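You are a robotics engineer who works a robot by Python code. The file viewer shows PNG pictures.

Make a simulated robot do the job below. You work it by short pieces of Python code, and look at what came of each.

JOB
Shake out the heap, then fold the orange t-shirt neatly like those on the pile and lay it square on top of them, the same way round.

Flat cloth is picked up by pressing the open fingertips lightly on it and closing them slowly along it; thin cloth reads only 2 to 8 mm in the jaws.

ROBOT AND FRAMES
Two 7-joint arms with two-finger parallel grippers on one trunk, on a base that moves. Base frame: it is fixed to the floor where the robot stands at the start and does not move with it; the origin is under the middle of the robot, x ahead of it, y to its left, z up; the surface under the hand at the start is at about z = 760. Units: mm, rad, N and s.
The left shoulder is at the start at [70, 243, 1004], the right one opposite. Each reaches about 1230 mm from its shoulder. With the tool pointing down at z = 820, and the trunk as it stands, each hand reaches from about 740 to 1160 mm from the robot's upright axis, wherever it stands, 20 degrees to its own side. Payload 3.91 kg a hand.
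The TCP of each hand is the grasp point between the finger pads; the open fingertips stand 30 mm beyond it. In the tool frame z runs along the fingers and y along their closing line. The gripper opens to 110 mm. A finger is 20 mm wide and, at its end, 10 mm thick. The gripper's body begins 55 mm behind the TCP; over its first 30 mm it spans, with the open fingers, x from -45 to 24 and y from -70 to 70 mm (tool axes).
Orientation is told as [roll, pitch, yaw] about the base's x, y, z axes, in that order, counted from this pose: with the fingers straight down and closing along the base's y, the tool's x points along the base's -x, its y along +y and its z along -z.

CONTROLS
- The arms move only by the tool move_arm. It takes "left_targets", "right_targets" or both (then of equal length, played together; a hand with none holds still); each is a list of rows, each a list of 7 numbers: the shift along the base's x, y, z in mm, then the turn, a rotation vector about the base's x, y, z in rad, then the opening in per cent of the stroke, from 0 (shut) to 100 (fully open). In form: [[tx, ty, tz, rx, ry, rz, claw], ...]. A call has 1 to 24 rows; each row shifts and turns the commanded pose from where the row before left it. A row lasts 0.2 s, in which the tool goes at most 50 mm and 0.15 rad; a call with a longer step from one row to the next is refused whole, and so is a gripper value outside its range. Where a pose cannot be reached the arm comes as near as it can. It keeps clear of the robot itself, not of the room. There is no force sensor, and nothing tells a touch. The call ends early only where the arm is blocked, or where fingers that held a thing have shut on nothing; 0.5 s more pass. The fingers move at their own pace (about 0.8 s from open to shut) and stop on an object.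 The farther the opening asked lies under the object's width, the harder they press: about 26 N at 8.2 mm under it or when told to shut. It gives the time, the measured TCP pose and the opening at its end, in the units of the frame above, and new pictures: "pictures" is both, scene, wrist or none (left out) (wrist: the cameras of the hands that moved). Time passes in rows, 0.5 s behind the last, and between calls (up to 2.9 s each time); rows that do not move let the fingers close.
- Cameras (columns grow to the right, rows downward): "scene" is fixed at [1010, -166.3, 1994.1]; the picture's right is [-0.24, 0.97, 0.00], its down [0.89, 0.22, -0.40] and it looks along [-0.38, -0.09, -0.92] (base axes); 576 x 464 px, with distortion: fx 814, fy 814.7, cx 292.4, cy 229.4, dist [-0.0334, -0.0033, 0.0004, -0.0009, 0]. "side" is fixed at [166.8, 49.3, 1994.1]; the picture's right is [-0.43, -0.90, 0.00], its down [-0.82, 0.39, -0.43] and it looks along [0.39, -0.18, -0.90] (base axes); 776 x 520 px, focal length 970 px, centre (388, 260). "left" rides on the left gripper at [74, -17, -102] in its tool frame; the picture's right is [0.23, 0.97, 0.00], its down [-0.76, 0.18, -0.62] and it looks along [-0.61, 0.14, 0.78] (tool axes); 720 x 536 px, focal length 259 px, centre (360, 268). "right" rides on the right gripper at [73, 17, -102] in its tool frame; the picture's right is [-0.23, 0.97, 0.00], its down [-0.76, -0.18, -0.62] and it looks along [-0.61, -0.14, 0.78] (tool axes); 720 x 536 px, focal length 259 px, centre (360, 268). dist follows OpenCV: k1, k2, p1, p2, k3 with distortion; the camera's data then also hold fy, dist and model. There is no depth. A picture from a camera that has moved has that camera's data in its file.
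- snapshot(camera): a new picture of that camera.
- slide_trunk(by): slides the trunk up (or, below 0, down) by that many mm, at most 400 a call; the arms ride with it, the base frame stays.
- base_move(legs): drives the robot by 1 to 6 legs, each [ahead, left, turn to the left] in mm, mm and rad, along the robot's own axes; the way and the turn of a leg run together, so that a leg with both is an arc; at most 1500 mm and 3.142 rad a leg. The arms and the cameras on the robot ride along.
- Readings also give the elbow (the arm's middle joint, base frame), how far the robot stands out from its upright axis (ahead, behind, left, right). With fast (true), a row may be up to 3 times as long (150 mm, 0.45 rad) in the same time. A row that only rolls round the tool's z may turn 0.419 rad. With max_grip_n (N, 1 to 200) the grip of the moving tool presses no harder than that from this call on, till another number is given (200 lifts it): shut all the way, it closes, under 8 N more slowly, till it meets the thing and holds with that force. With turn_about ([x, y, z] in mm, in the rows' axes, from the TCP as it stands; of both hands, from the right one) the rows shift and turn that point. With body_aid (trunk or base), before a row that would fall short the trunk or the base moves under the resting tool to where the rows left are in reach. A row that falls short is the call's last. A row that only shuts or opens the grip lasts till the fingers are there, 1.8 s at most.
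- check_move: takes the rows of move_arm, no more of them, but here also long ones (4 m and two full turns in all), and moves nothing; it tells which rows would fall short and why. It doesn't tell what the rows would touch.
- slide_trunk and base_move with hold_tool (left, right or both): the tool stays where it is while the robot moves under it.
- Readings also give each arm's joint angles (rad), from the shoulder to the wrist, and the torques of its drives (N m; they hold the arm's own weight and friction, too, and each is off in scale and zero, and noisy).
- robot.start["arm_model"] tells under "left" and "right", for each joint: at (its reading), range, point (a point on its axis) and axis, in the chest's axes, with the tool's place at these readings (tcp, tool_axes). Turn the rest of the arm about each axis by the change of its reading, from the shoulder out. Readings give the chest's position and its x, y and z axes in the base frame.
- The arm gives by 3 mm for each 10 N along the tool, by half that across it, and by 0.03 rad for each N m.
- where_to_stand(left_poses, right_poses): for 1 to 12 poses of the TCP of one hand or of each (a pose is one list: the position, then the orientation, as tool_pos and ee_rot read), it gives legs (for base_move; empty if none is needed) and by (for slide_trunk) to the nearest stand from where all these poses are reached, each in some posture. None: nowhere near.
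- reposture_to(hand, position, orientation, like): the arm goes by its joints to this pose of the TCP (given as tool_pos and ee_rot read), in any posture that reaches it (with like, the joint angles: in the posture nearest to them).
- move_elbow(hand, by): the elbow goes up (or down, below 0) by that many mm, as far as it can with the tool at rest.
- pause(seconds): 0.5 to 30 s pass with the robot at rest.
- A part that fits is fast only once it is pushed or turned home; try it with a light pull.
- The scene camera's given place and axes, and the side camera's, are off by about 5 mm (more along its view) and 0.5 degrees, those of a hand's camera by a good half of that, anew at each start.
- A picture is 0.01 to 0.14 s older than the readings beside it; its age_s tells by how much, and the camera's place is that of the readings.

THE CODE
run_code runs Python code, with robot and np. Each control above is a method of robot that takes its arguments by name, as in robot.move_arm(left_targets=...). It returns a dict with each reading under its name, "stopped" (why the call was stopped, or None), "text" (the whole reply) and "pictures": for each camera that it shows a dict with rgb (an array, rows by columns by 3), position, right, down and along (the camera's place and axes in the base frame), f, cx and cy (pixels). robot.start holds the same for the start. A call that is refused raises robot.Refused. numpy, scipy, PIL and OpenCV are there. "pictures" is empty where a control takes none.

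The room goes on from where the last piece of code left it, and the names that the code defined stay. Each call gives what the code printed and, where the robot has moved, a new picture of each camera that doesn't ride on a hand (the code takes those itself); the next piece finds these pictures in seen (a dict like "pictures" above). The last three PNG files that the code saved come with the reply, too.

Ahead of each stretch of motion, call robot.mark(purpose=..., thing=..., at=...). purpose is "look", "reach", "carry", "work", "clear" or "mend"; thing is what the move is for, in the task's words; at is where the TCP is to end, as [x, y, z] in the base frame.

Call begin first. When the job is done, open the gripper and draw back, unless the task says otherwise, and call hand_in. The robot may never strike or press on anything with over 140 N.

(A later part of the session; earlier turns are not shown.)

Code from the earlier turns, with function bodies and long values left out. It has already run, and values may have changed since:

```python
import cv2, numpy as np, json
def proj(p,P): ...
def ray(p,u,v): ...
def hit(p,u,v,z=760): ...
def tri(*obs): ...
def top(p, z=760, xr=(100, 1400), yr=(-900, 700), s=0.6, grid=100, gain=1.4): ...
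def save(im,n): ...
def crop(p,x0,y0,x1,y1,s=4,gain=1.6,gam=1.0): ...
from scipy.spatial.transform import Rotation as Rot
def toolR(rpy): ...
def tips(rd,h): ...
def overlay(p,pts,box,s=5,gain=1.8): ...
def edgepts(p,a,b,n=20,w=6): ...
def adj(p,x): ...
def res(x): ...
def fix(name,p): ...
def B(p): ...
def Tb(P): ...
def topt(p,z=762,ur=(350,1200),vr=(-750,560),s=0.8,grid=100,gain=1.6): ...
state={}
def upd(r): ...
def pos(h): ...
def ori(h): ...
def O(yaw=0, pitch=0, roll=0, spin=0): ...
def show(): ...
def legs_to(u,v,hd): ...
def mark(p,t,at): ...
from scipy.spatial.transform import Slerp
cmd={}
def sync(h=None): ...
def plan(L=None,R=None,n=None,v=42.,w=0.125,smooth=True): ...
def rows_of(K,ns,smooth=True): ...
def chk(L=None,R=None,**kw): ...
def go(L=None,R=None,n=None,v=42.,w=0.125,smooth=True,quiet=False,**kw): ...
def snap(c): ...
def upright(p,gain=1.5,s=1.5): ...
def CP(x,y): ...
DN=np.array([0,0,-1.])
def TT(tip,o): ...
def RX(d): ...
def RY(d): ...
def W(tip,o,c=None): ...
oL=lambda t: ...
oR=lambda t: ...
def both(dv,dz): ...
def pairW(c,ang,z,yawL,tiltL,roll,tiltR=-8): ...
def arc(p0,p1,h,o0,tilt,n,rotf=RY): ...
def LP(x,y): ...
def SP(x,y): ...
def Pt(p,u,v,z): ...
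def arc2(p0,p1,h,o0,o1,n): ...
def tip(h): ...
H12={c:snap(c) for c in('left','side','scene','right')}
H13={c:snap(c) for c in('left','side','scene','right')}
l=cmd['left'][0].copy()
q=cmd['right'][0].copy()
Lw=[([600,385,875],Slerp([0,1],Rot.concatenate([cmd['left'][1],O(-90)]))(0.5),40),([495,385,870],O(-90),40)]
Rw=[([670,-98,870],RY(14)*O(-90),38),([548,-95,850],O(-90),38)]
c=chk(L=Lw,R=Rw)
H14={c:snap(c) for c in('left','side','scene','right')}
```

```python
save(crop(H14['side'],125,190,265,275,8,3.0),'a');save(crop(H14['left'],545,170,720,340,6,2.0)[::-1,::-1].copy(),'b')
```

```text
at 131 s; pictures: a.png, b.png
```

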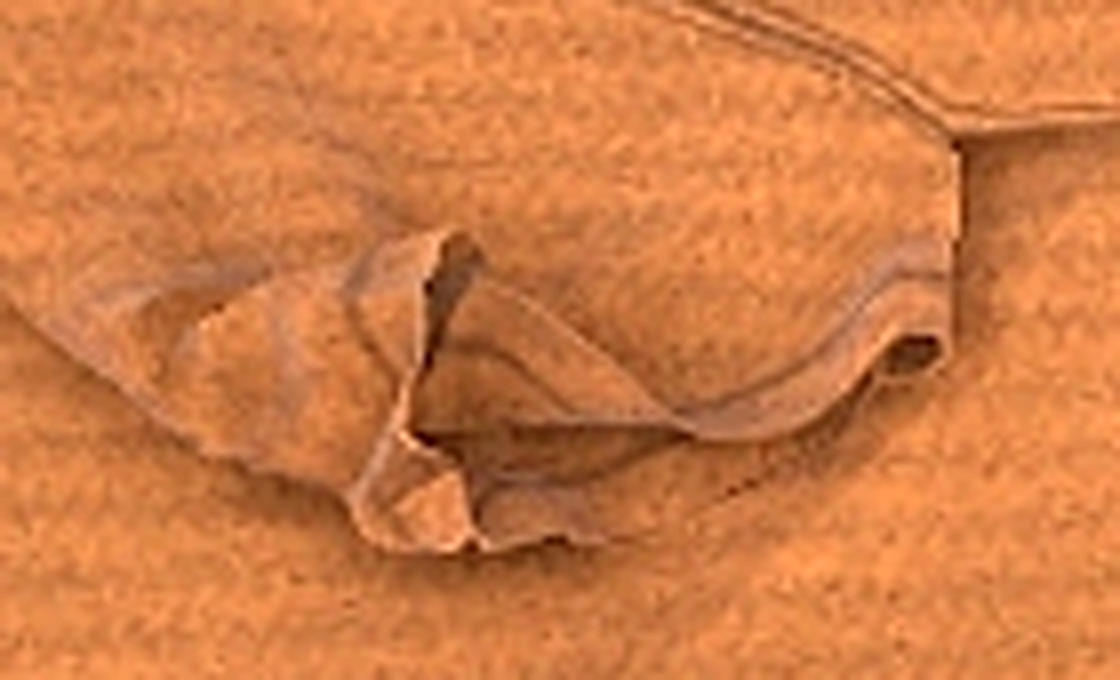

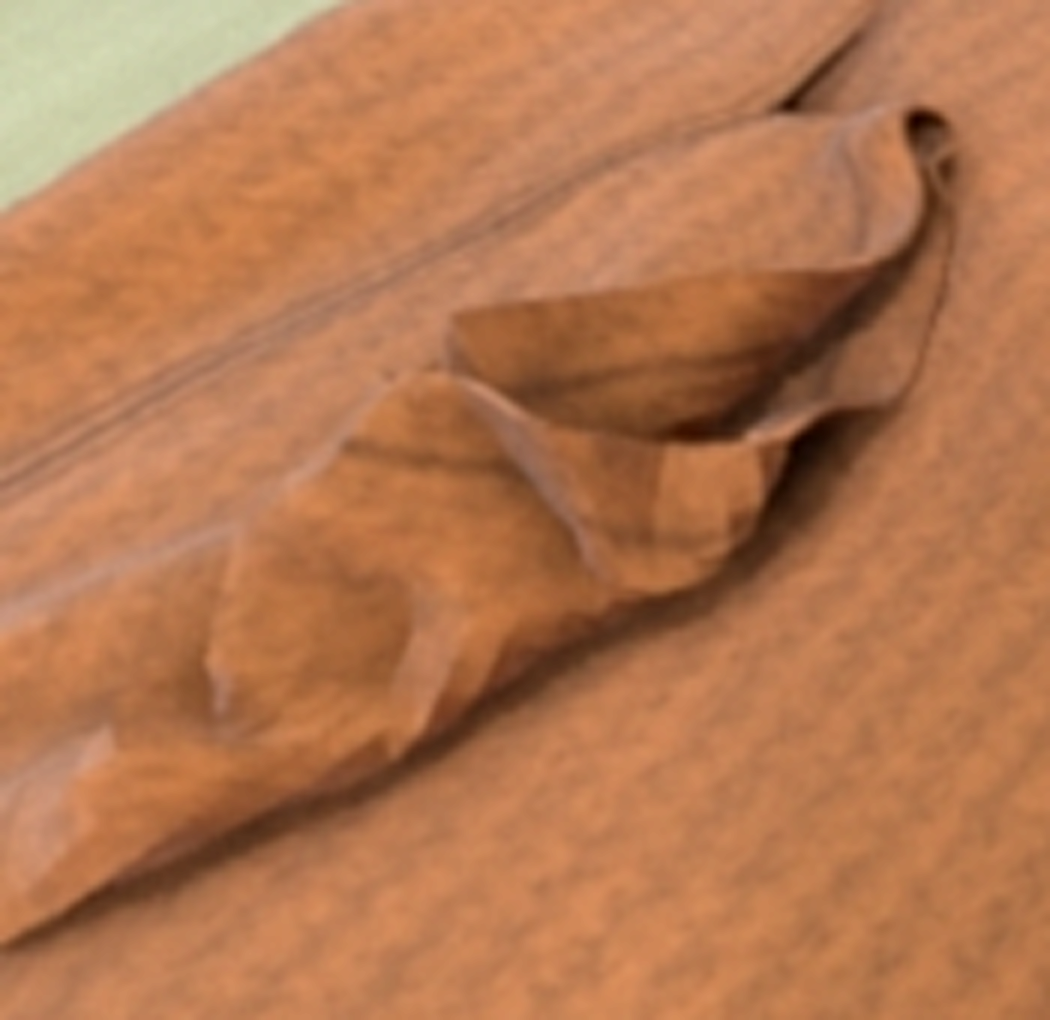

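```python
def LP(x,y): return (H14['left'],720-x/6-.5,340-y/6-.5)
def SP(x,y): return (H14['side'],125+x/8-.5,190+y/8-.5)
for n,o in {'apex':(LP(452,320),SP(470,237)),'mid':(LP(535,422),SP(405,428)),'corner':(LP(755,440),SP(468,545)),'under':(LP(920,110),SP(925,338)),'armpit':(LP(785,108),SP(958,138)),'fold':(LP(225,735),SP(180,360)),'low':(LP(605,590),SP(352,505))}.items():
    Xc,e=tri(*o);print(n,Tb(Xc).round(),np.round(e,1))
```

```text
apex [772. 360. 798.] [2.3 2.3]
mid [737. 372. 798.] [1.1 1.1]
corner [720. 362. 786.] [0.4 0.4]
under [759. 285. 781.] [0.2 0.2]
armpit [804. 281. 769.] [1.3 1.3]
fold [764. 418. 776.] [1.5 1.5]
low [735. 386. 775.] [0.8 0.8]
at 131 s; pictures: none, as the robot has not moved
```

```python
og=O(-145)
Lw=[W([700,372,845],O(-132),40),W([765,369,822],og,40),W([765,369,782],og,40)]
mark('mend','sleeve of the orange t-shirt',Lw[-1][0])
r=go(L=Lw,n=[6,2,2])
save(crop(snap('left'),200,110,520,330,4,2.0)[::-1,::-1].copy(),'a')
```

```text
left [764.4 367.8 813.1] rpy [-0.000e+00  1.000e-01 -1.452e+02] w 42.5 elb [ 447.  747. 1116.] q [1.175, 0.908, -1.525, 1.845, 1.251, -1.375, -1.573]
right [547.1 -96.3 849.3] rpy [ -0.2   0.1 -89.8] w 42.4 elb [ 472. -546. 1255.] q [1.632, 0.902, -2.161, 2.337, -1.946, 1.159, -0.072]
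base [ 43. 101.] -0.1 chest z 1253.5 t 133.3 stopped None
at 134 s; pictures: scene, side, a.png
```

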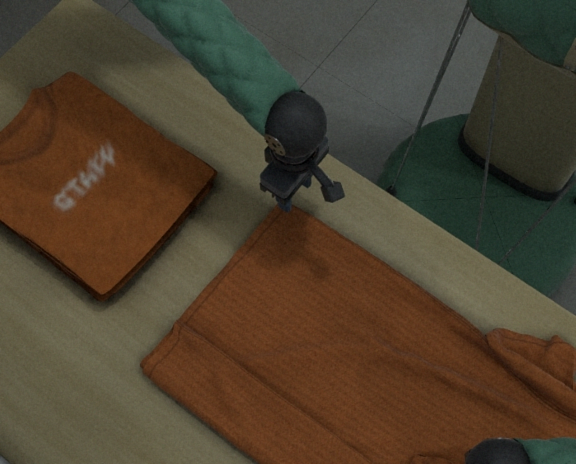

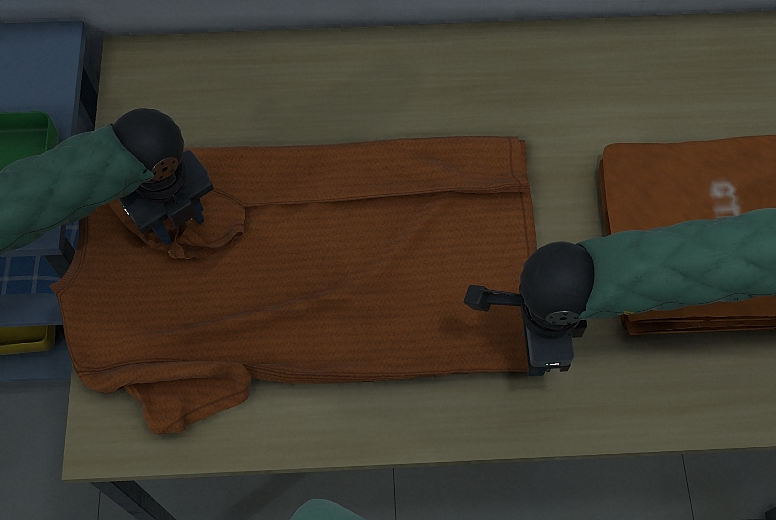

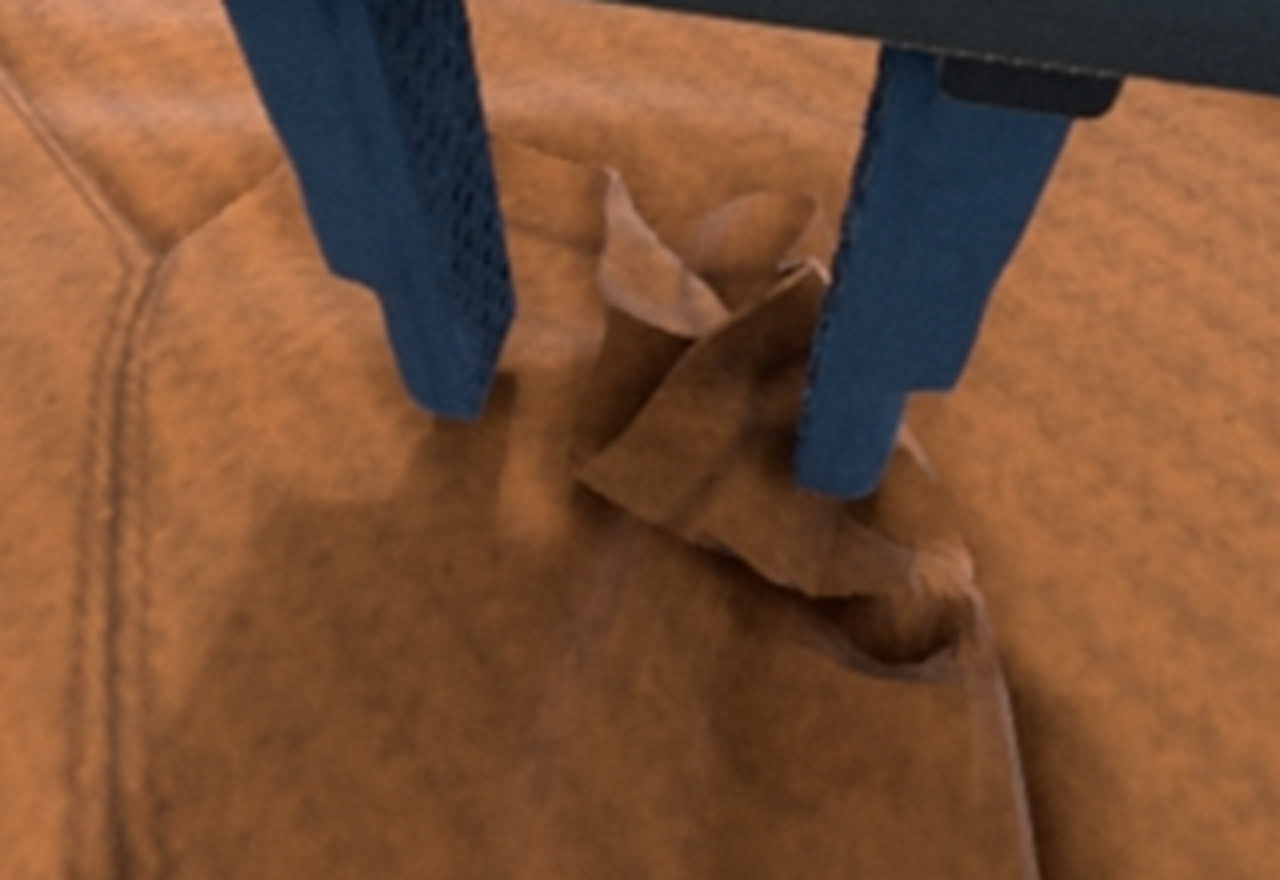

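```python
hd=np.array([np.cos(np.radians(125)),np.sin(np.radians(125)),0])
p=np.array([767,371,773.])
r=go(L=[W(p,og,40),W(p+12*hd,og,0),(None,None,0)],n=[1,4,1],smooth=False)
save(crop(snap('left'),200,110,520,330,4,2.0)[::-1,::-1].copy(),'a')
if state['left_width']>1.2:
    ax=np.cross([0,0,1],hd)
    oe=Rot.from_rotvec(ax*np.radians(30))*og
    print(oe.apply(DN))
    Lw=arc2(tip('left'),[724,417,781],26,og,oe,7)
    r=go(L=Lw,n=[1]*7,smooth=False)
    save(crop(snap('left'),200,110,520,330,4,2.0)[::-1,::-1].copy(),'b')
    save(topt(snap('side'),770,(420,960),(150,560),2,50),'c')
```

```text
left [759.  379.1 804. ] rpy [ 0.000e+00 -1.000e-01 -1.452e+02] w 4.5 elb [ 439.  753. 1114.] q [1.159, 0.925, -1.527, 1.845, 1.246, -1.361, -1.585]
right [547.1 -96.4 849.2] rpy [ -0.2   0.1 -89.8] w 42.4 elb [ 472. -546. 1255.] q [1.632, 0.902, -2.161, 2.337, -1.946, 1.159, -0.072]
base [ 43. 101.] -0.1 chest z 1253.5 t 135.1 stopped None
[ 0.28678822 -0.40957602 -0.8660254 ]
left [714.6 429.1 807.9] rpy [  30.1    0.3 -145.2] w 4.2 elb [ 307.  834. 1131.] q [0.99, 1.199, -1.44, 1.995, 1.281, -0.763, -1.744]
right [546.9 -95.6 849.4] rpy [ -0.2   0.1 -89.8] w 42.4 elb [ 473. -546. 1255.] q [1.632, 0.902, -2.161, 2.334, -1.944, 1.157, -0.075]
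base [ 43. 101.] -0.1 chest z 1253.1 t 137.0 stopped None
at 137 s; pictures: scene, side, a.png, b.png, c.png
```

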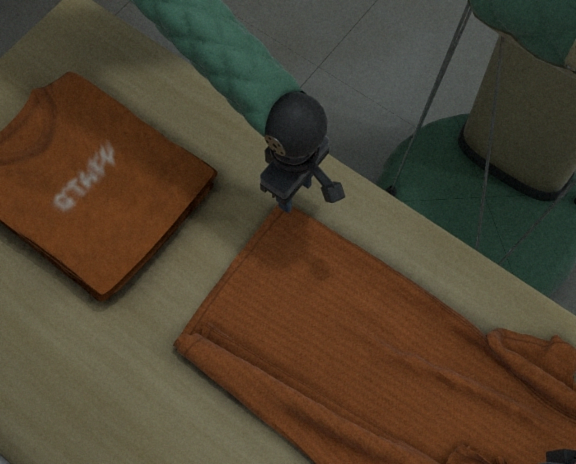

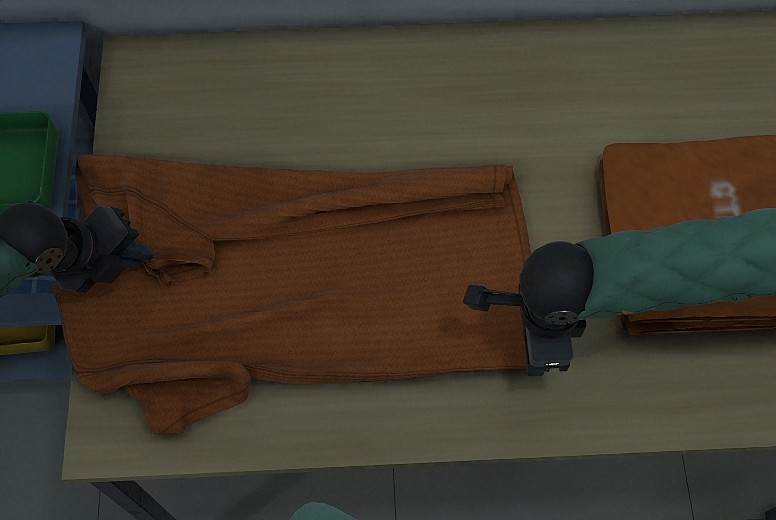

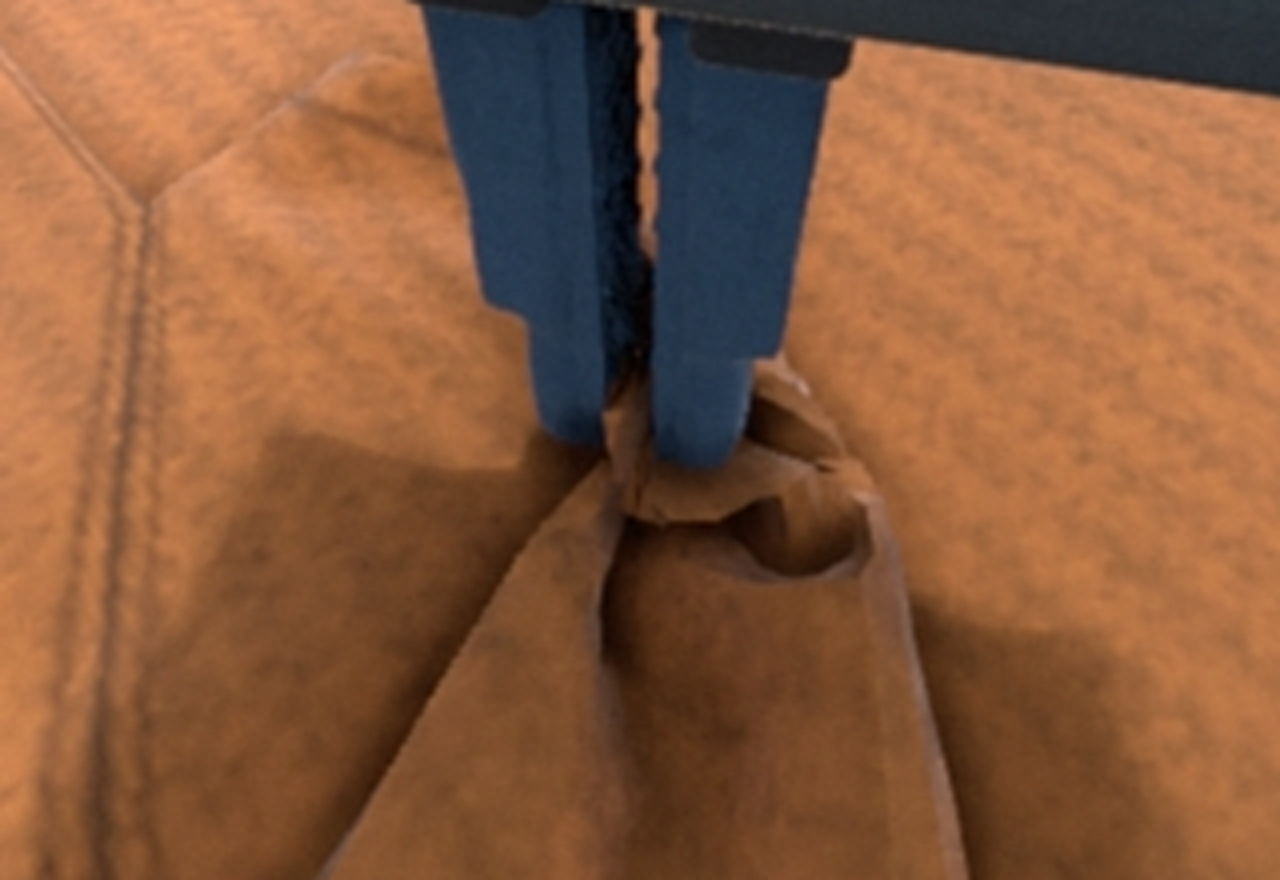

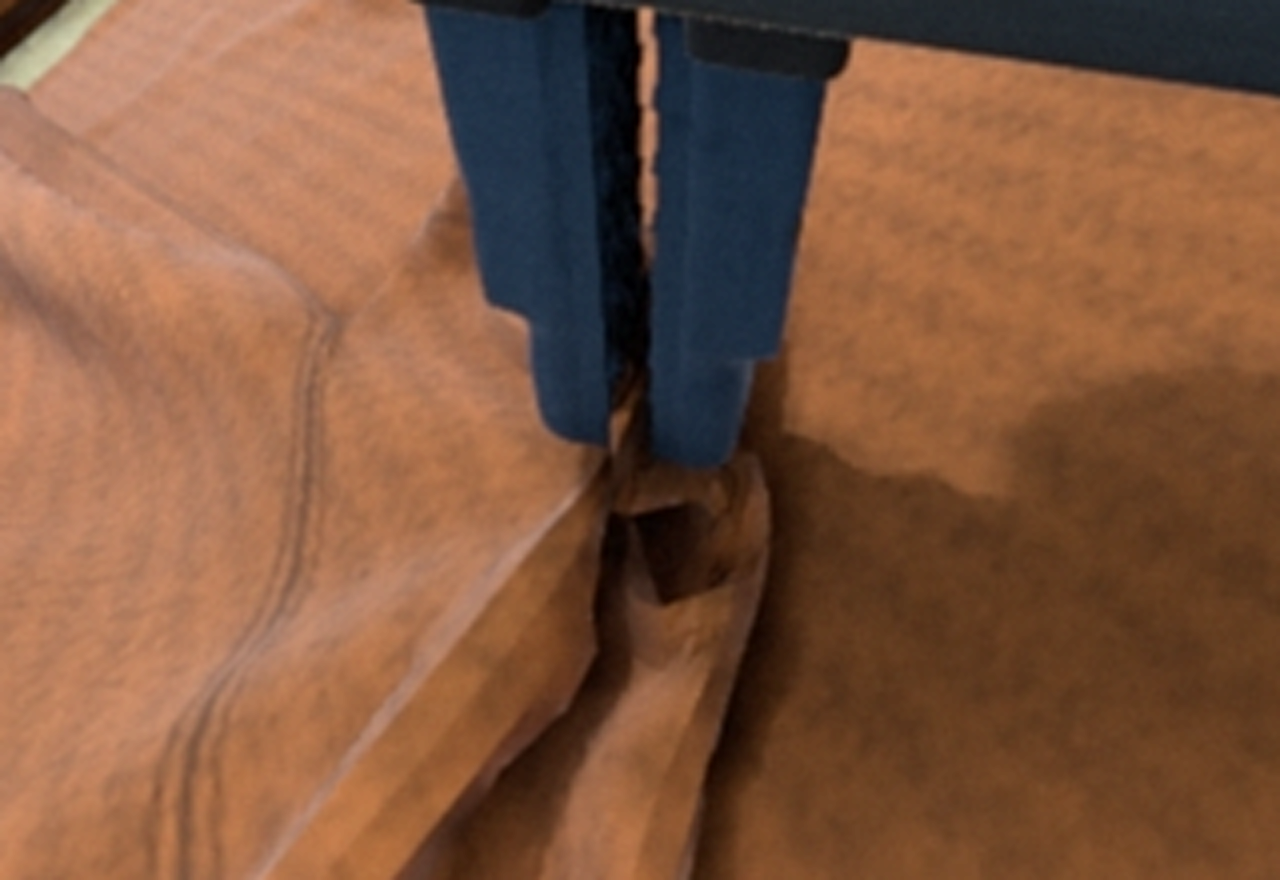

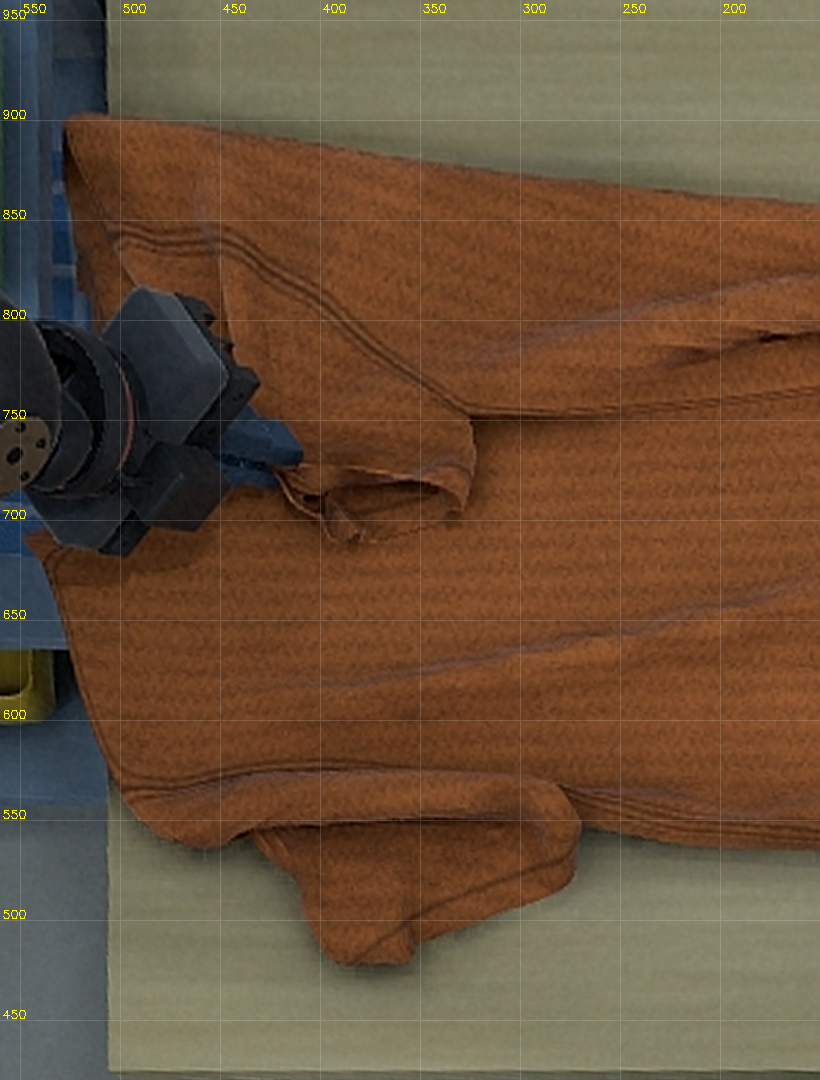

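```python
sd=snap('side');print([Tb(hit(sd,*q,768)).round() for q in((503,208),(503,193),(512,167))])
mark('mend','sleeve of the orange t-shirt',[720,430,860])
l=cmd['left'][0].copy()
r=go(L=[(l,None,30),([715,435,865],O(-145),36)],R=[([620,-85,855],None,38),([795,-62,850],None,38)],n=[2,5],smooth=False)
H15={c:snap(c) for c in('left','side','scene','right')}
save(topt(H15['side'],770,(520,960),(-180,560),1.5,50,2.0),'a');save(crop(H15['left'],180,70,500,330,4,2.0)[::-1,::-1].copy(),'b');save(upright(H15['right']),'c')
```

```text
[array([786., -89., 768.]), array([811., -91., 768.]), array([ 853., -108.,  768.])]
left [715.  434.7 865.1] rpy [ 1.000e-01 -1.000e-01 -1.452e+02] w 40.0 elb [ 379.  804. 1149.] q [1.183, 1.082, -1.48, 1.99, 1.295, -1.408, -1.613]
right [795.4 -63.4 847.9] rpy [ -0.2   0.1 -89.8] w 42.4 elb [ 555. -454. 1259.] q [1.618, 0.679, -2.04, 1.789, -1.639, 1.129, -0.457]
base [ 43. 101.] -0.1 chest z 1253.8 t 139.7 stopped None
at 140 s; pictures: scene, side, a.png, b.png, c.png
```

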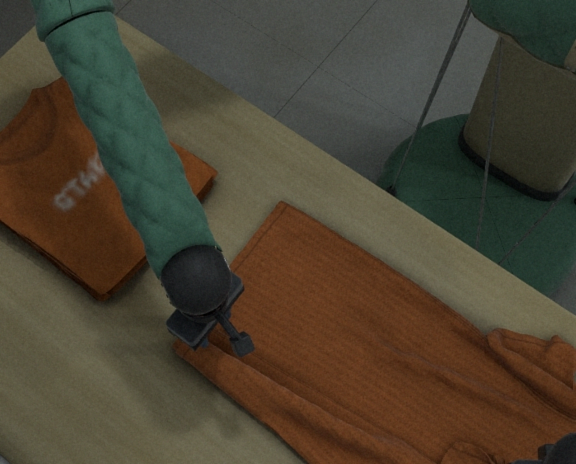

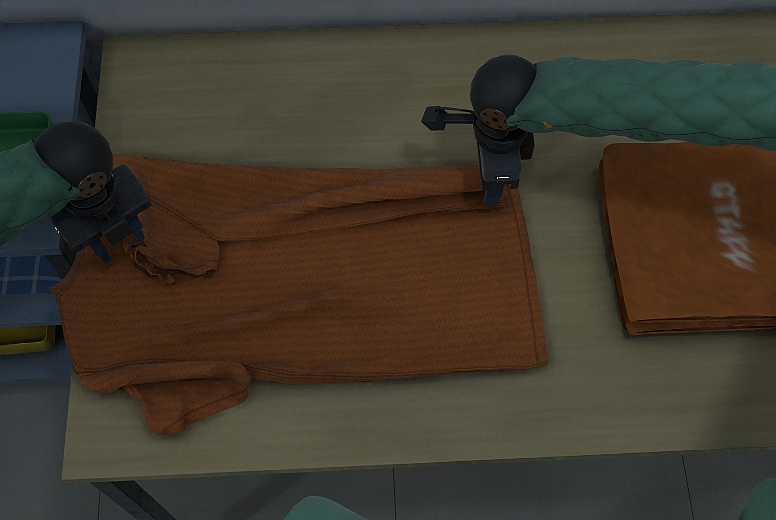

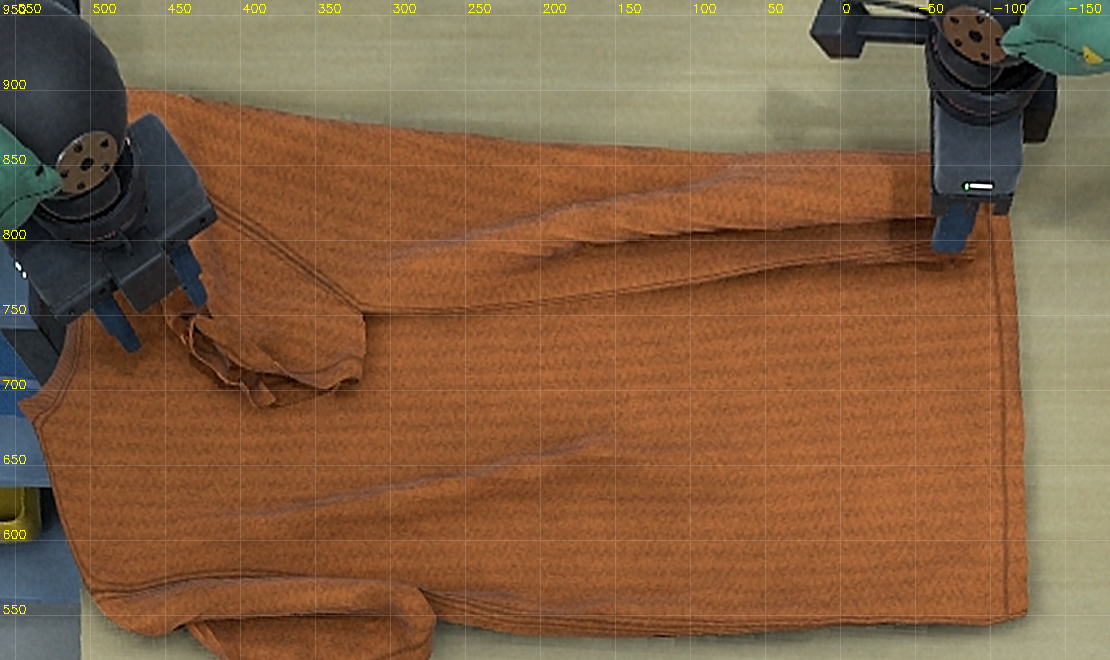

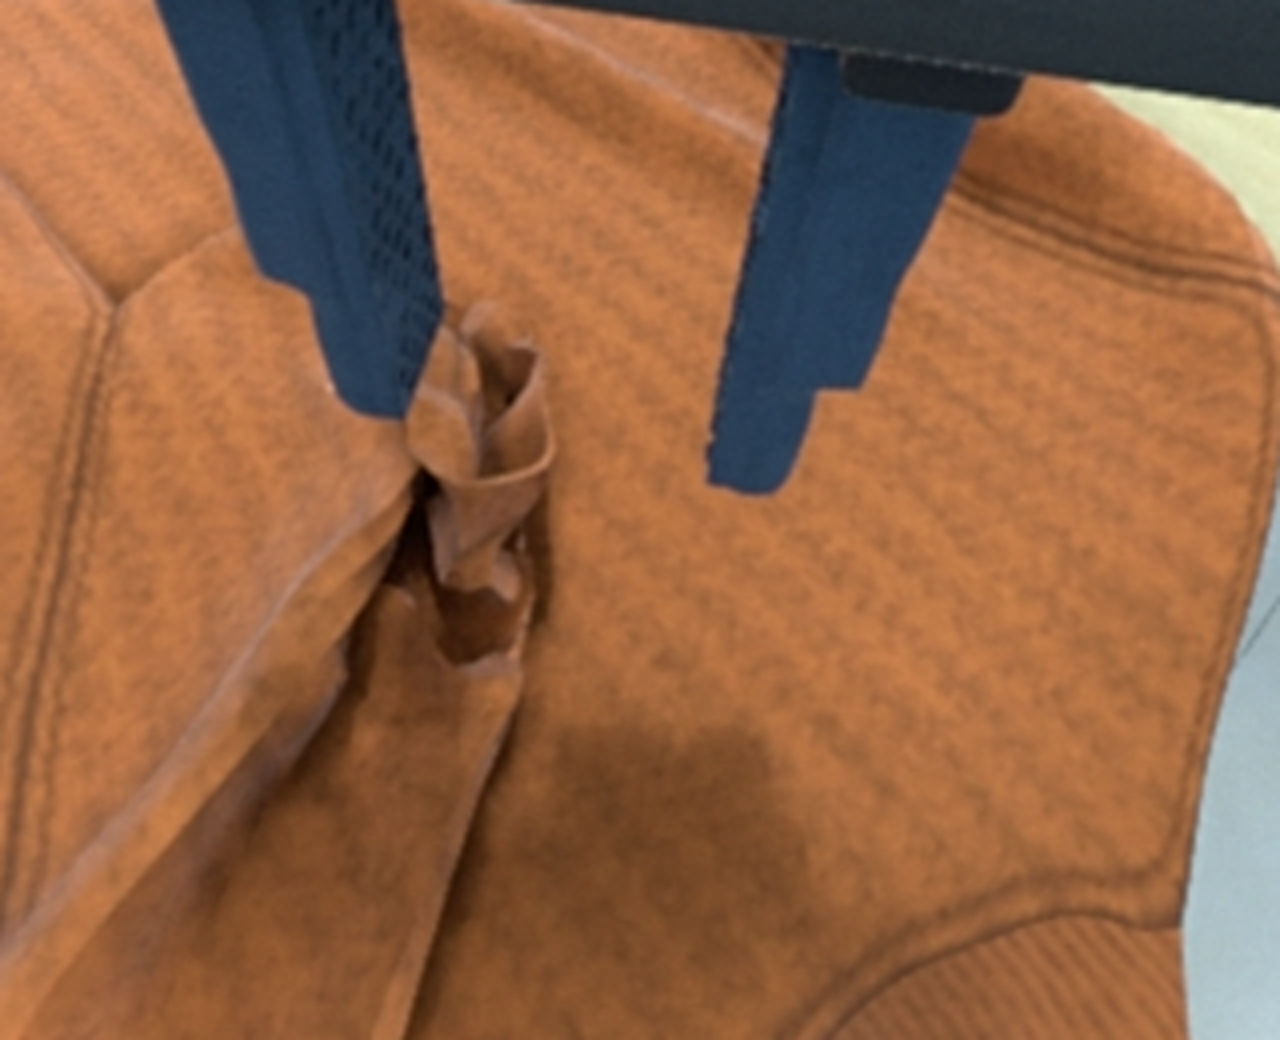

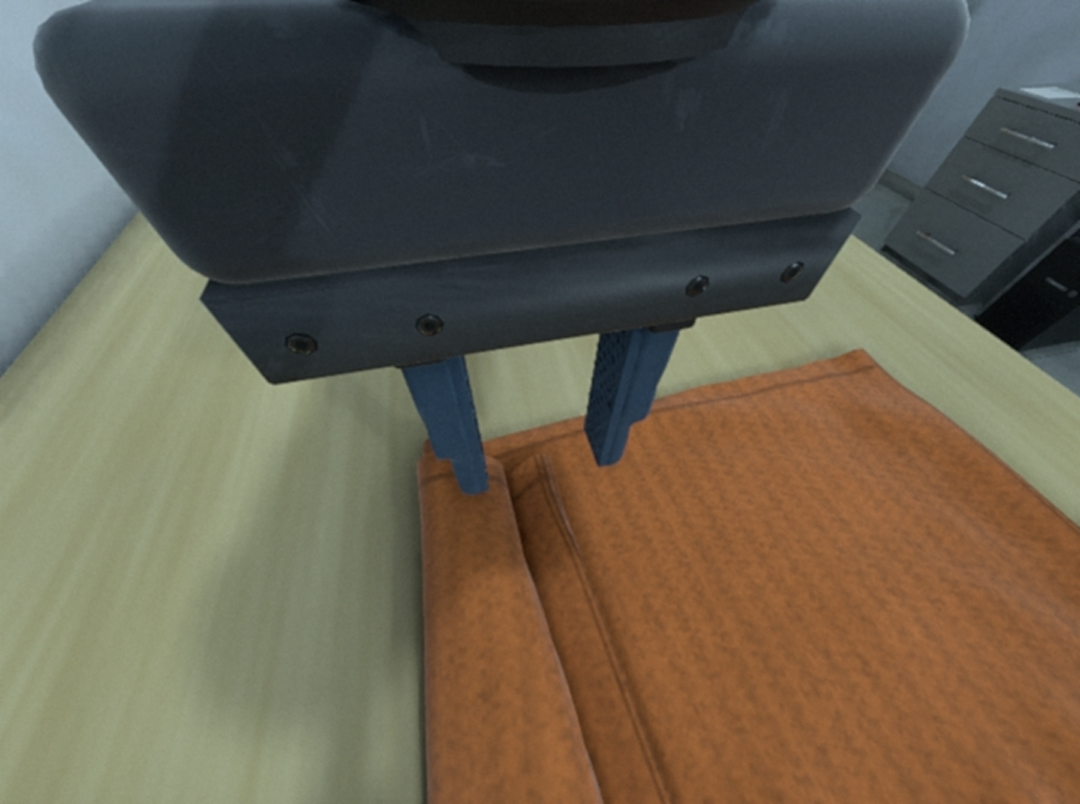

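```python
save(crop(H15['side'],105,205,235,295,9,3.0),'a')
save(np.hstack([topt(H15['right'],768,(720,900),(-140,20),3.5,25),topt(H15['side'],768,(720,900),(-140,20),3.5,25,2.2)]),'b')
```

```text
at 140 s; pictures: a.png, b.png
```

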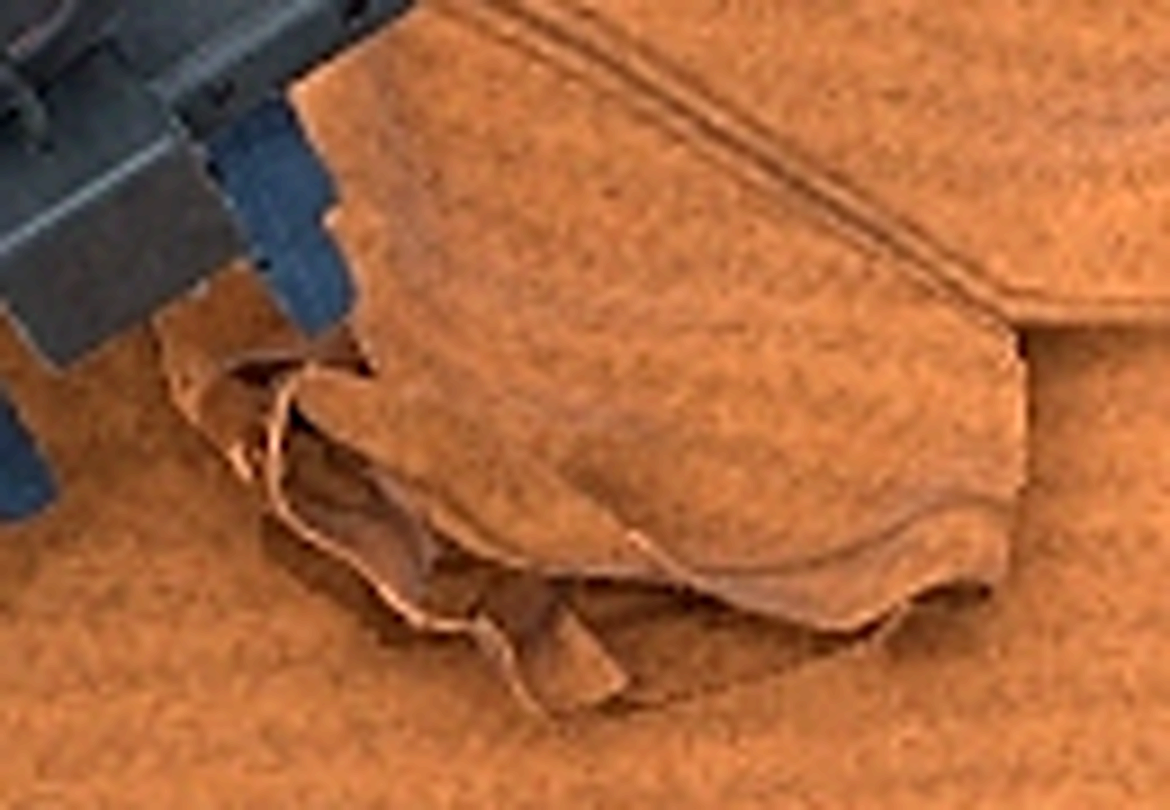

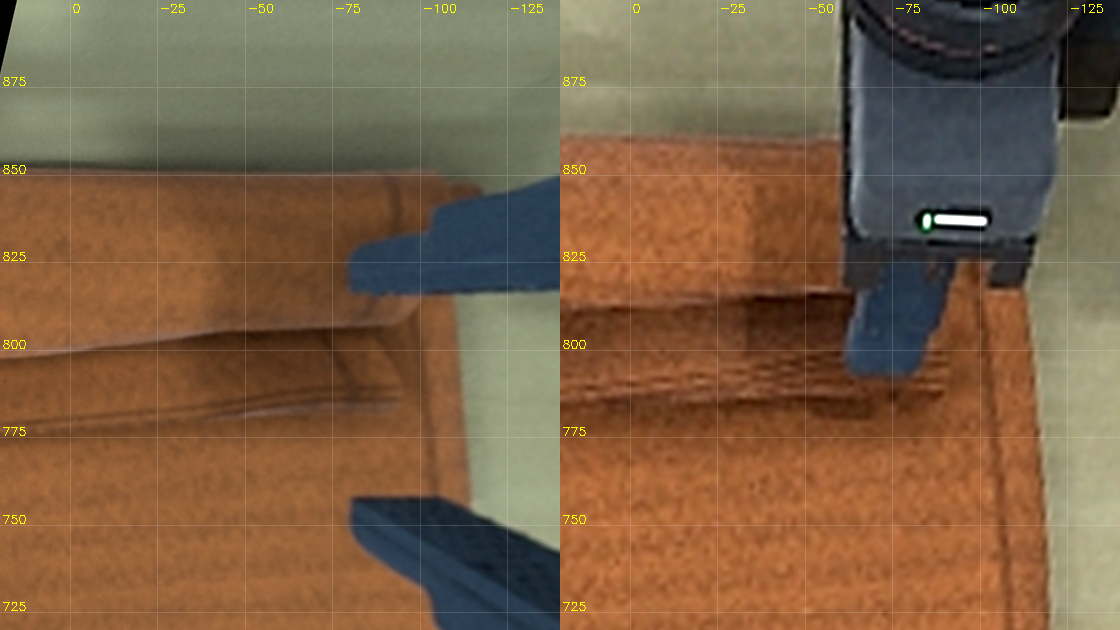

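```python
def LP(x,y): return (H15['left'],500-x/4-.5,330-y/4-.5)
def SP(x,y): return (H15['side'],105+x/9-.5,205+y/9-.5)
for n,o in {'apex':(LP(440,483),SP(300,372)),'apex2':(LP(548,460),SP(275,495)),'rim':(LP(535,348),SP(420,622)),'low corner':(LP(470,315),SP(622,690)),'kink':(LP(520,670),SP(190,410)),'armpit':(LP(112,312),SP(1015,325)),'ridge':(LP(410,470),SP(372,365))}.items():
    Xc,e=tri(*o);print(n,Tb(Xc).round(),np.round(e,1))
```

```text
apex [729. 420. 809.] [0.7 0.7]
apex2 [711. 425. 802.] [1.9 1.9]
rim [693. 403. 794.] [0.7 0.7]
low corner [690. 376. 774.] [0.5 0.5]
kink [735. 444. 783.] [2.1 2.1]
armpit [750. 319. 771.] [0.8 0.8]
ridge [731. 411. 804.] [2.1 2.1]
at 140 s; pictures: none, as the robot has not moved
```

```python
mark('mend','orange t-shirt',[717,425,821])
Lw=[([717,426,850],O(-90),35),([717,425,820],O(-90),35)]
Rw=[([790,-66,820],None,25),([789.5,-67,796],None,25)]
r=go(L=Lw,R=Rw,n=[7,2],smooth=False)
save(crop(snap('left'),200,110,520,330,4,2.0)[::-1,::-1].copy(),'a');save(crop(snap('right'),200,110,520,330,4,2.0)[::-1,::-1].copy(),'b')
```

```text
left [716.6 424.3 820.6] rpy [  0.1   0.2 -90.2] w 40.0 elb [ 386.  793. 1120.] q [1.101, 1.042, -1.457, 1.953, 1.229, -1.386, -0.644]
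right [789.1 -68.5 796.2] rpy [ -0.1   0.  -89.8] w 26.5 elb [ 558. -449. 1233.] q [1.562, 0.665, -2.068, 1.759, -1.688, 1.073, -0.447]
base [ 43. 101.] -0.1 chest z 1253.3 t 142.1 stopped None
at 142 s; pictures: scene, side, a.png, b.png
```

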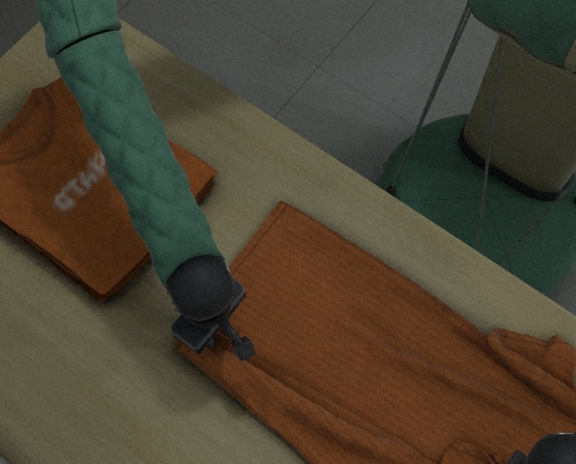

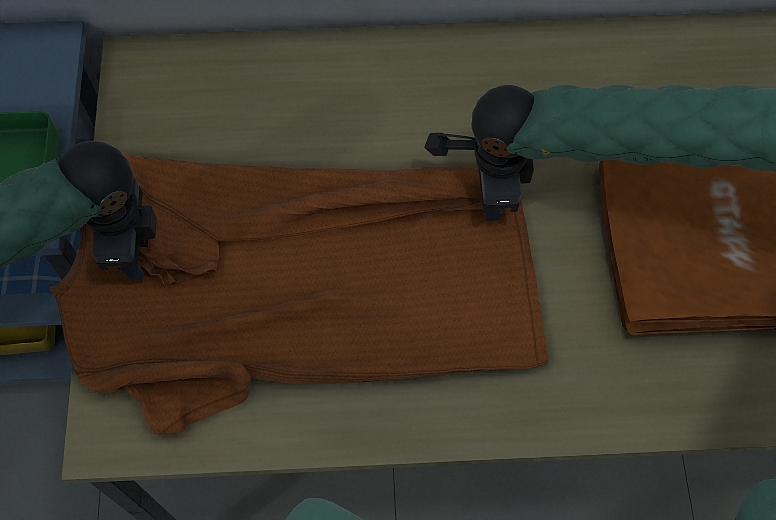

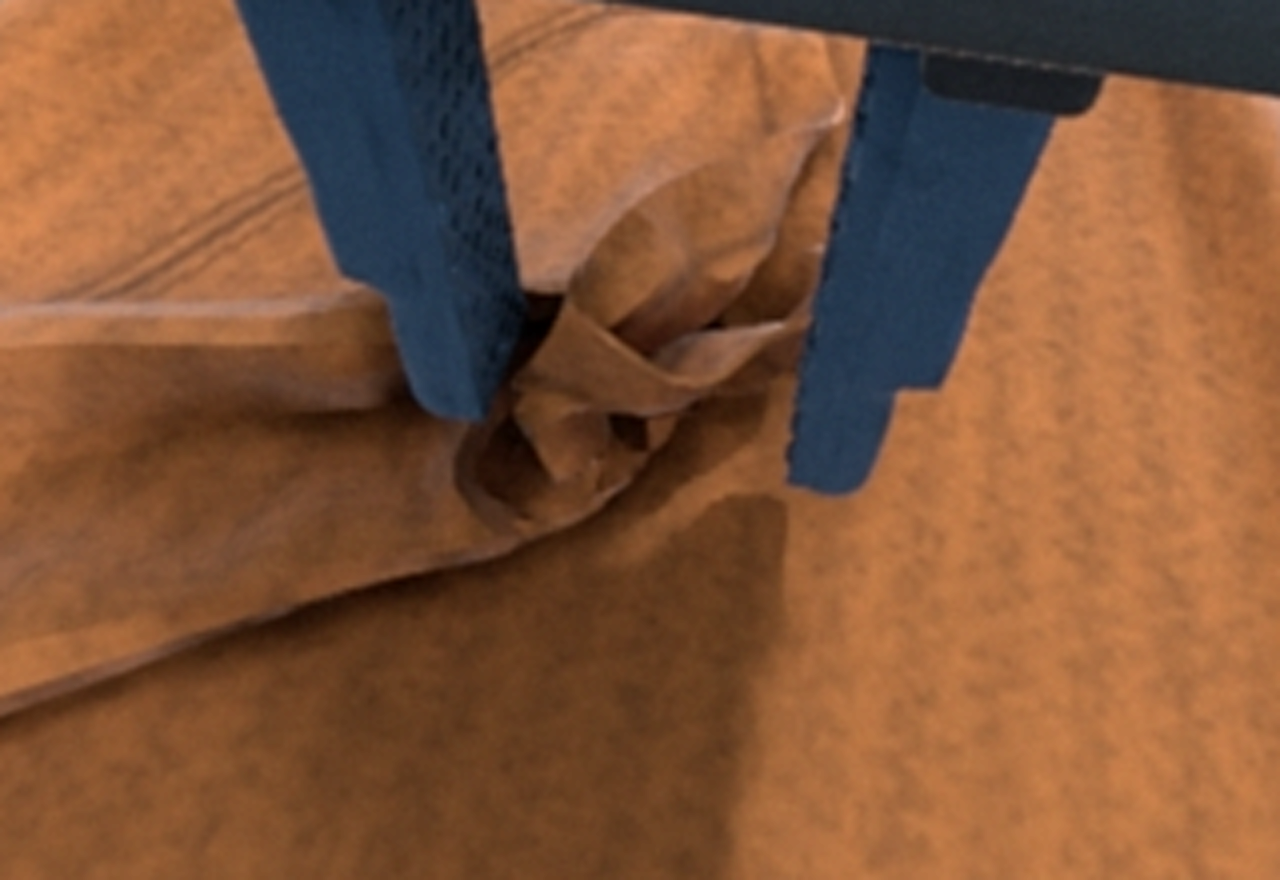

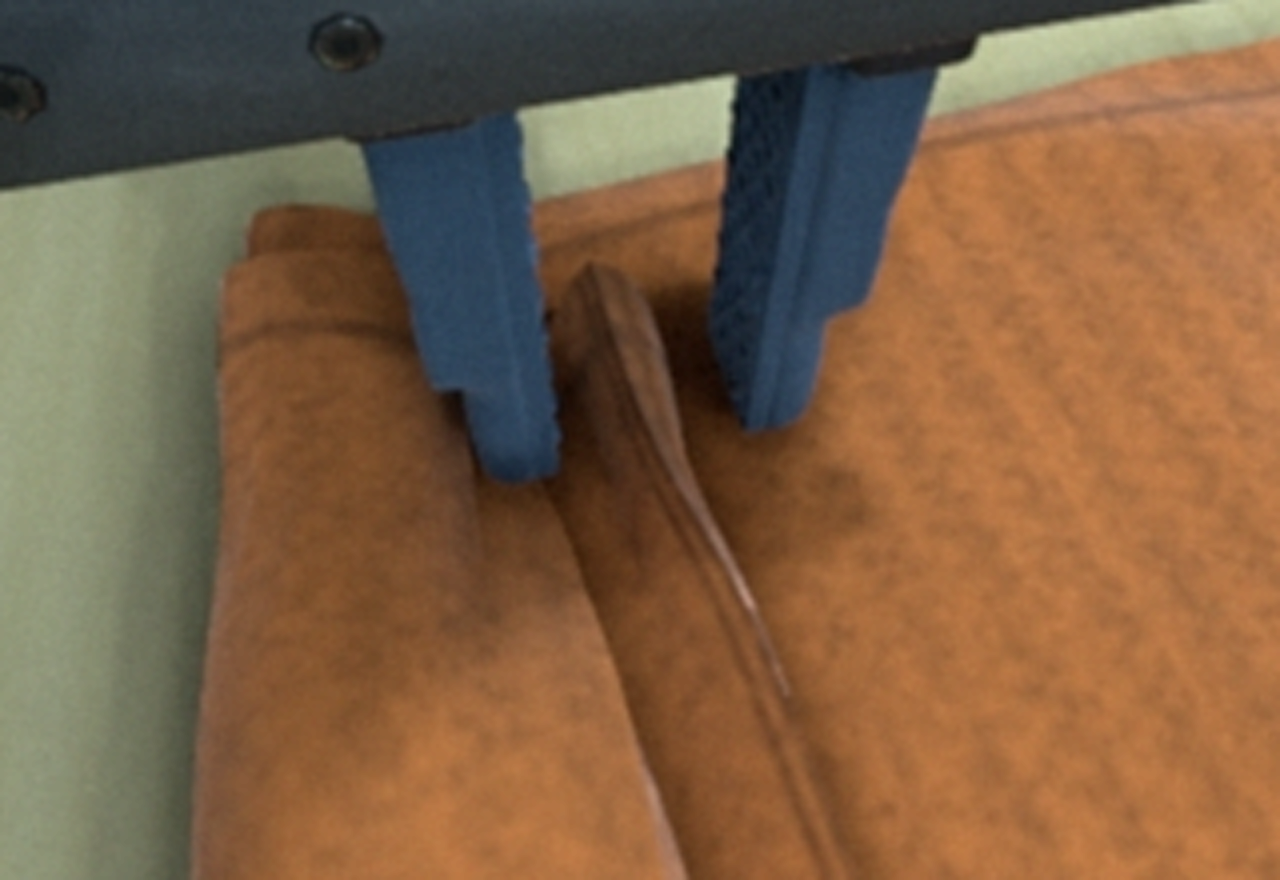

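```python
r=go(L=[([721,422,820],None,0),(None,None,0)],R=[([798,-67,796],None,0),(None,None,0)],n=[4,1],smooth=False)
save(crop(snap('left'),200,110,520,330,4,2.0)[::-1,::-1].copy(),'a');save(crop(snap('right'),200,110,520,330,4,2.0)[::-1,::-1].copy(),'b')
```

```text
left [721.  421.2 820.5] rpy [ -0.1   0.  -90.2] w 3.4 elb [ 390.  789. 1118.] q [1.103, 1.031, -1.456, 1.941, 1.236, -1.389, -0.648]
right [796.8 -67.5 795.8] rpy [  0.1  -0.1 -89.8] w 2.5 elb [ 561. -445. 1232.] q [1.56, 0.656, -2.065, 1.742, -1.684, 1.075, -0.456]
base [ 43. 101.] -0.1 chest z 1253.3 t 143.2 stopped None
at 143 s; pictures: scene, side, a.png, b.png
```

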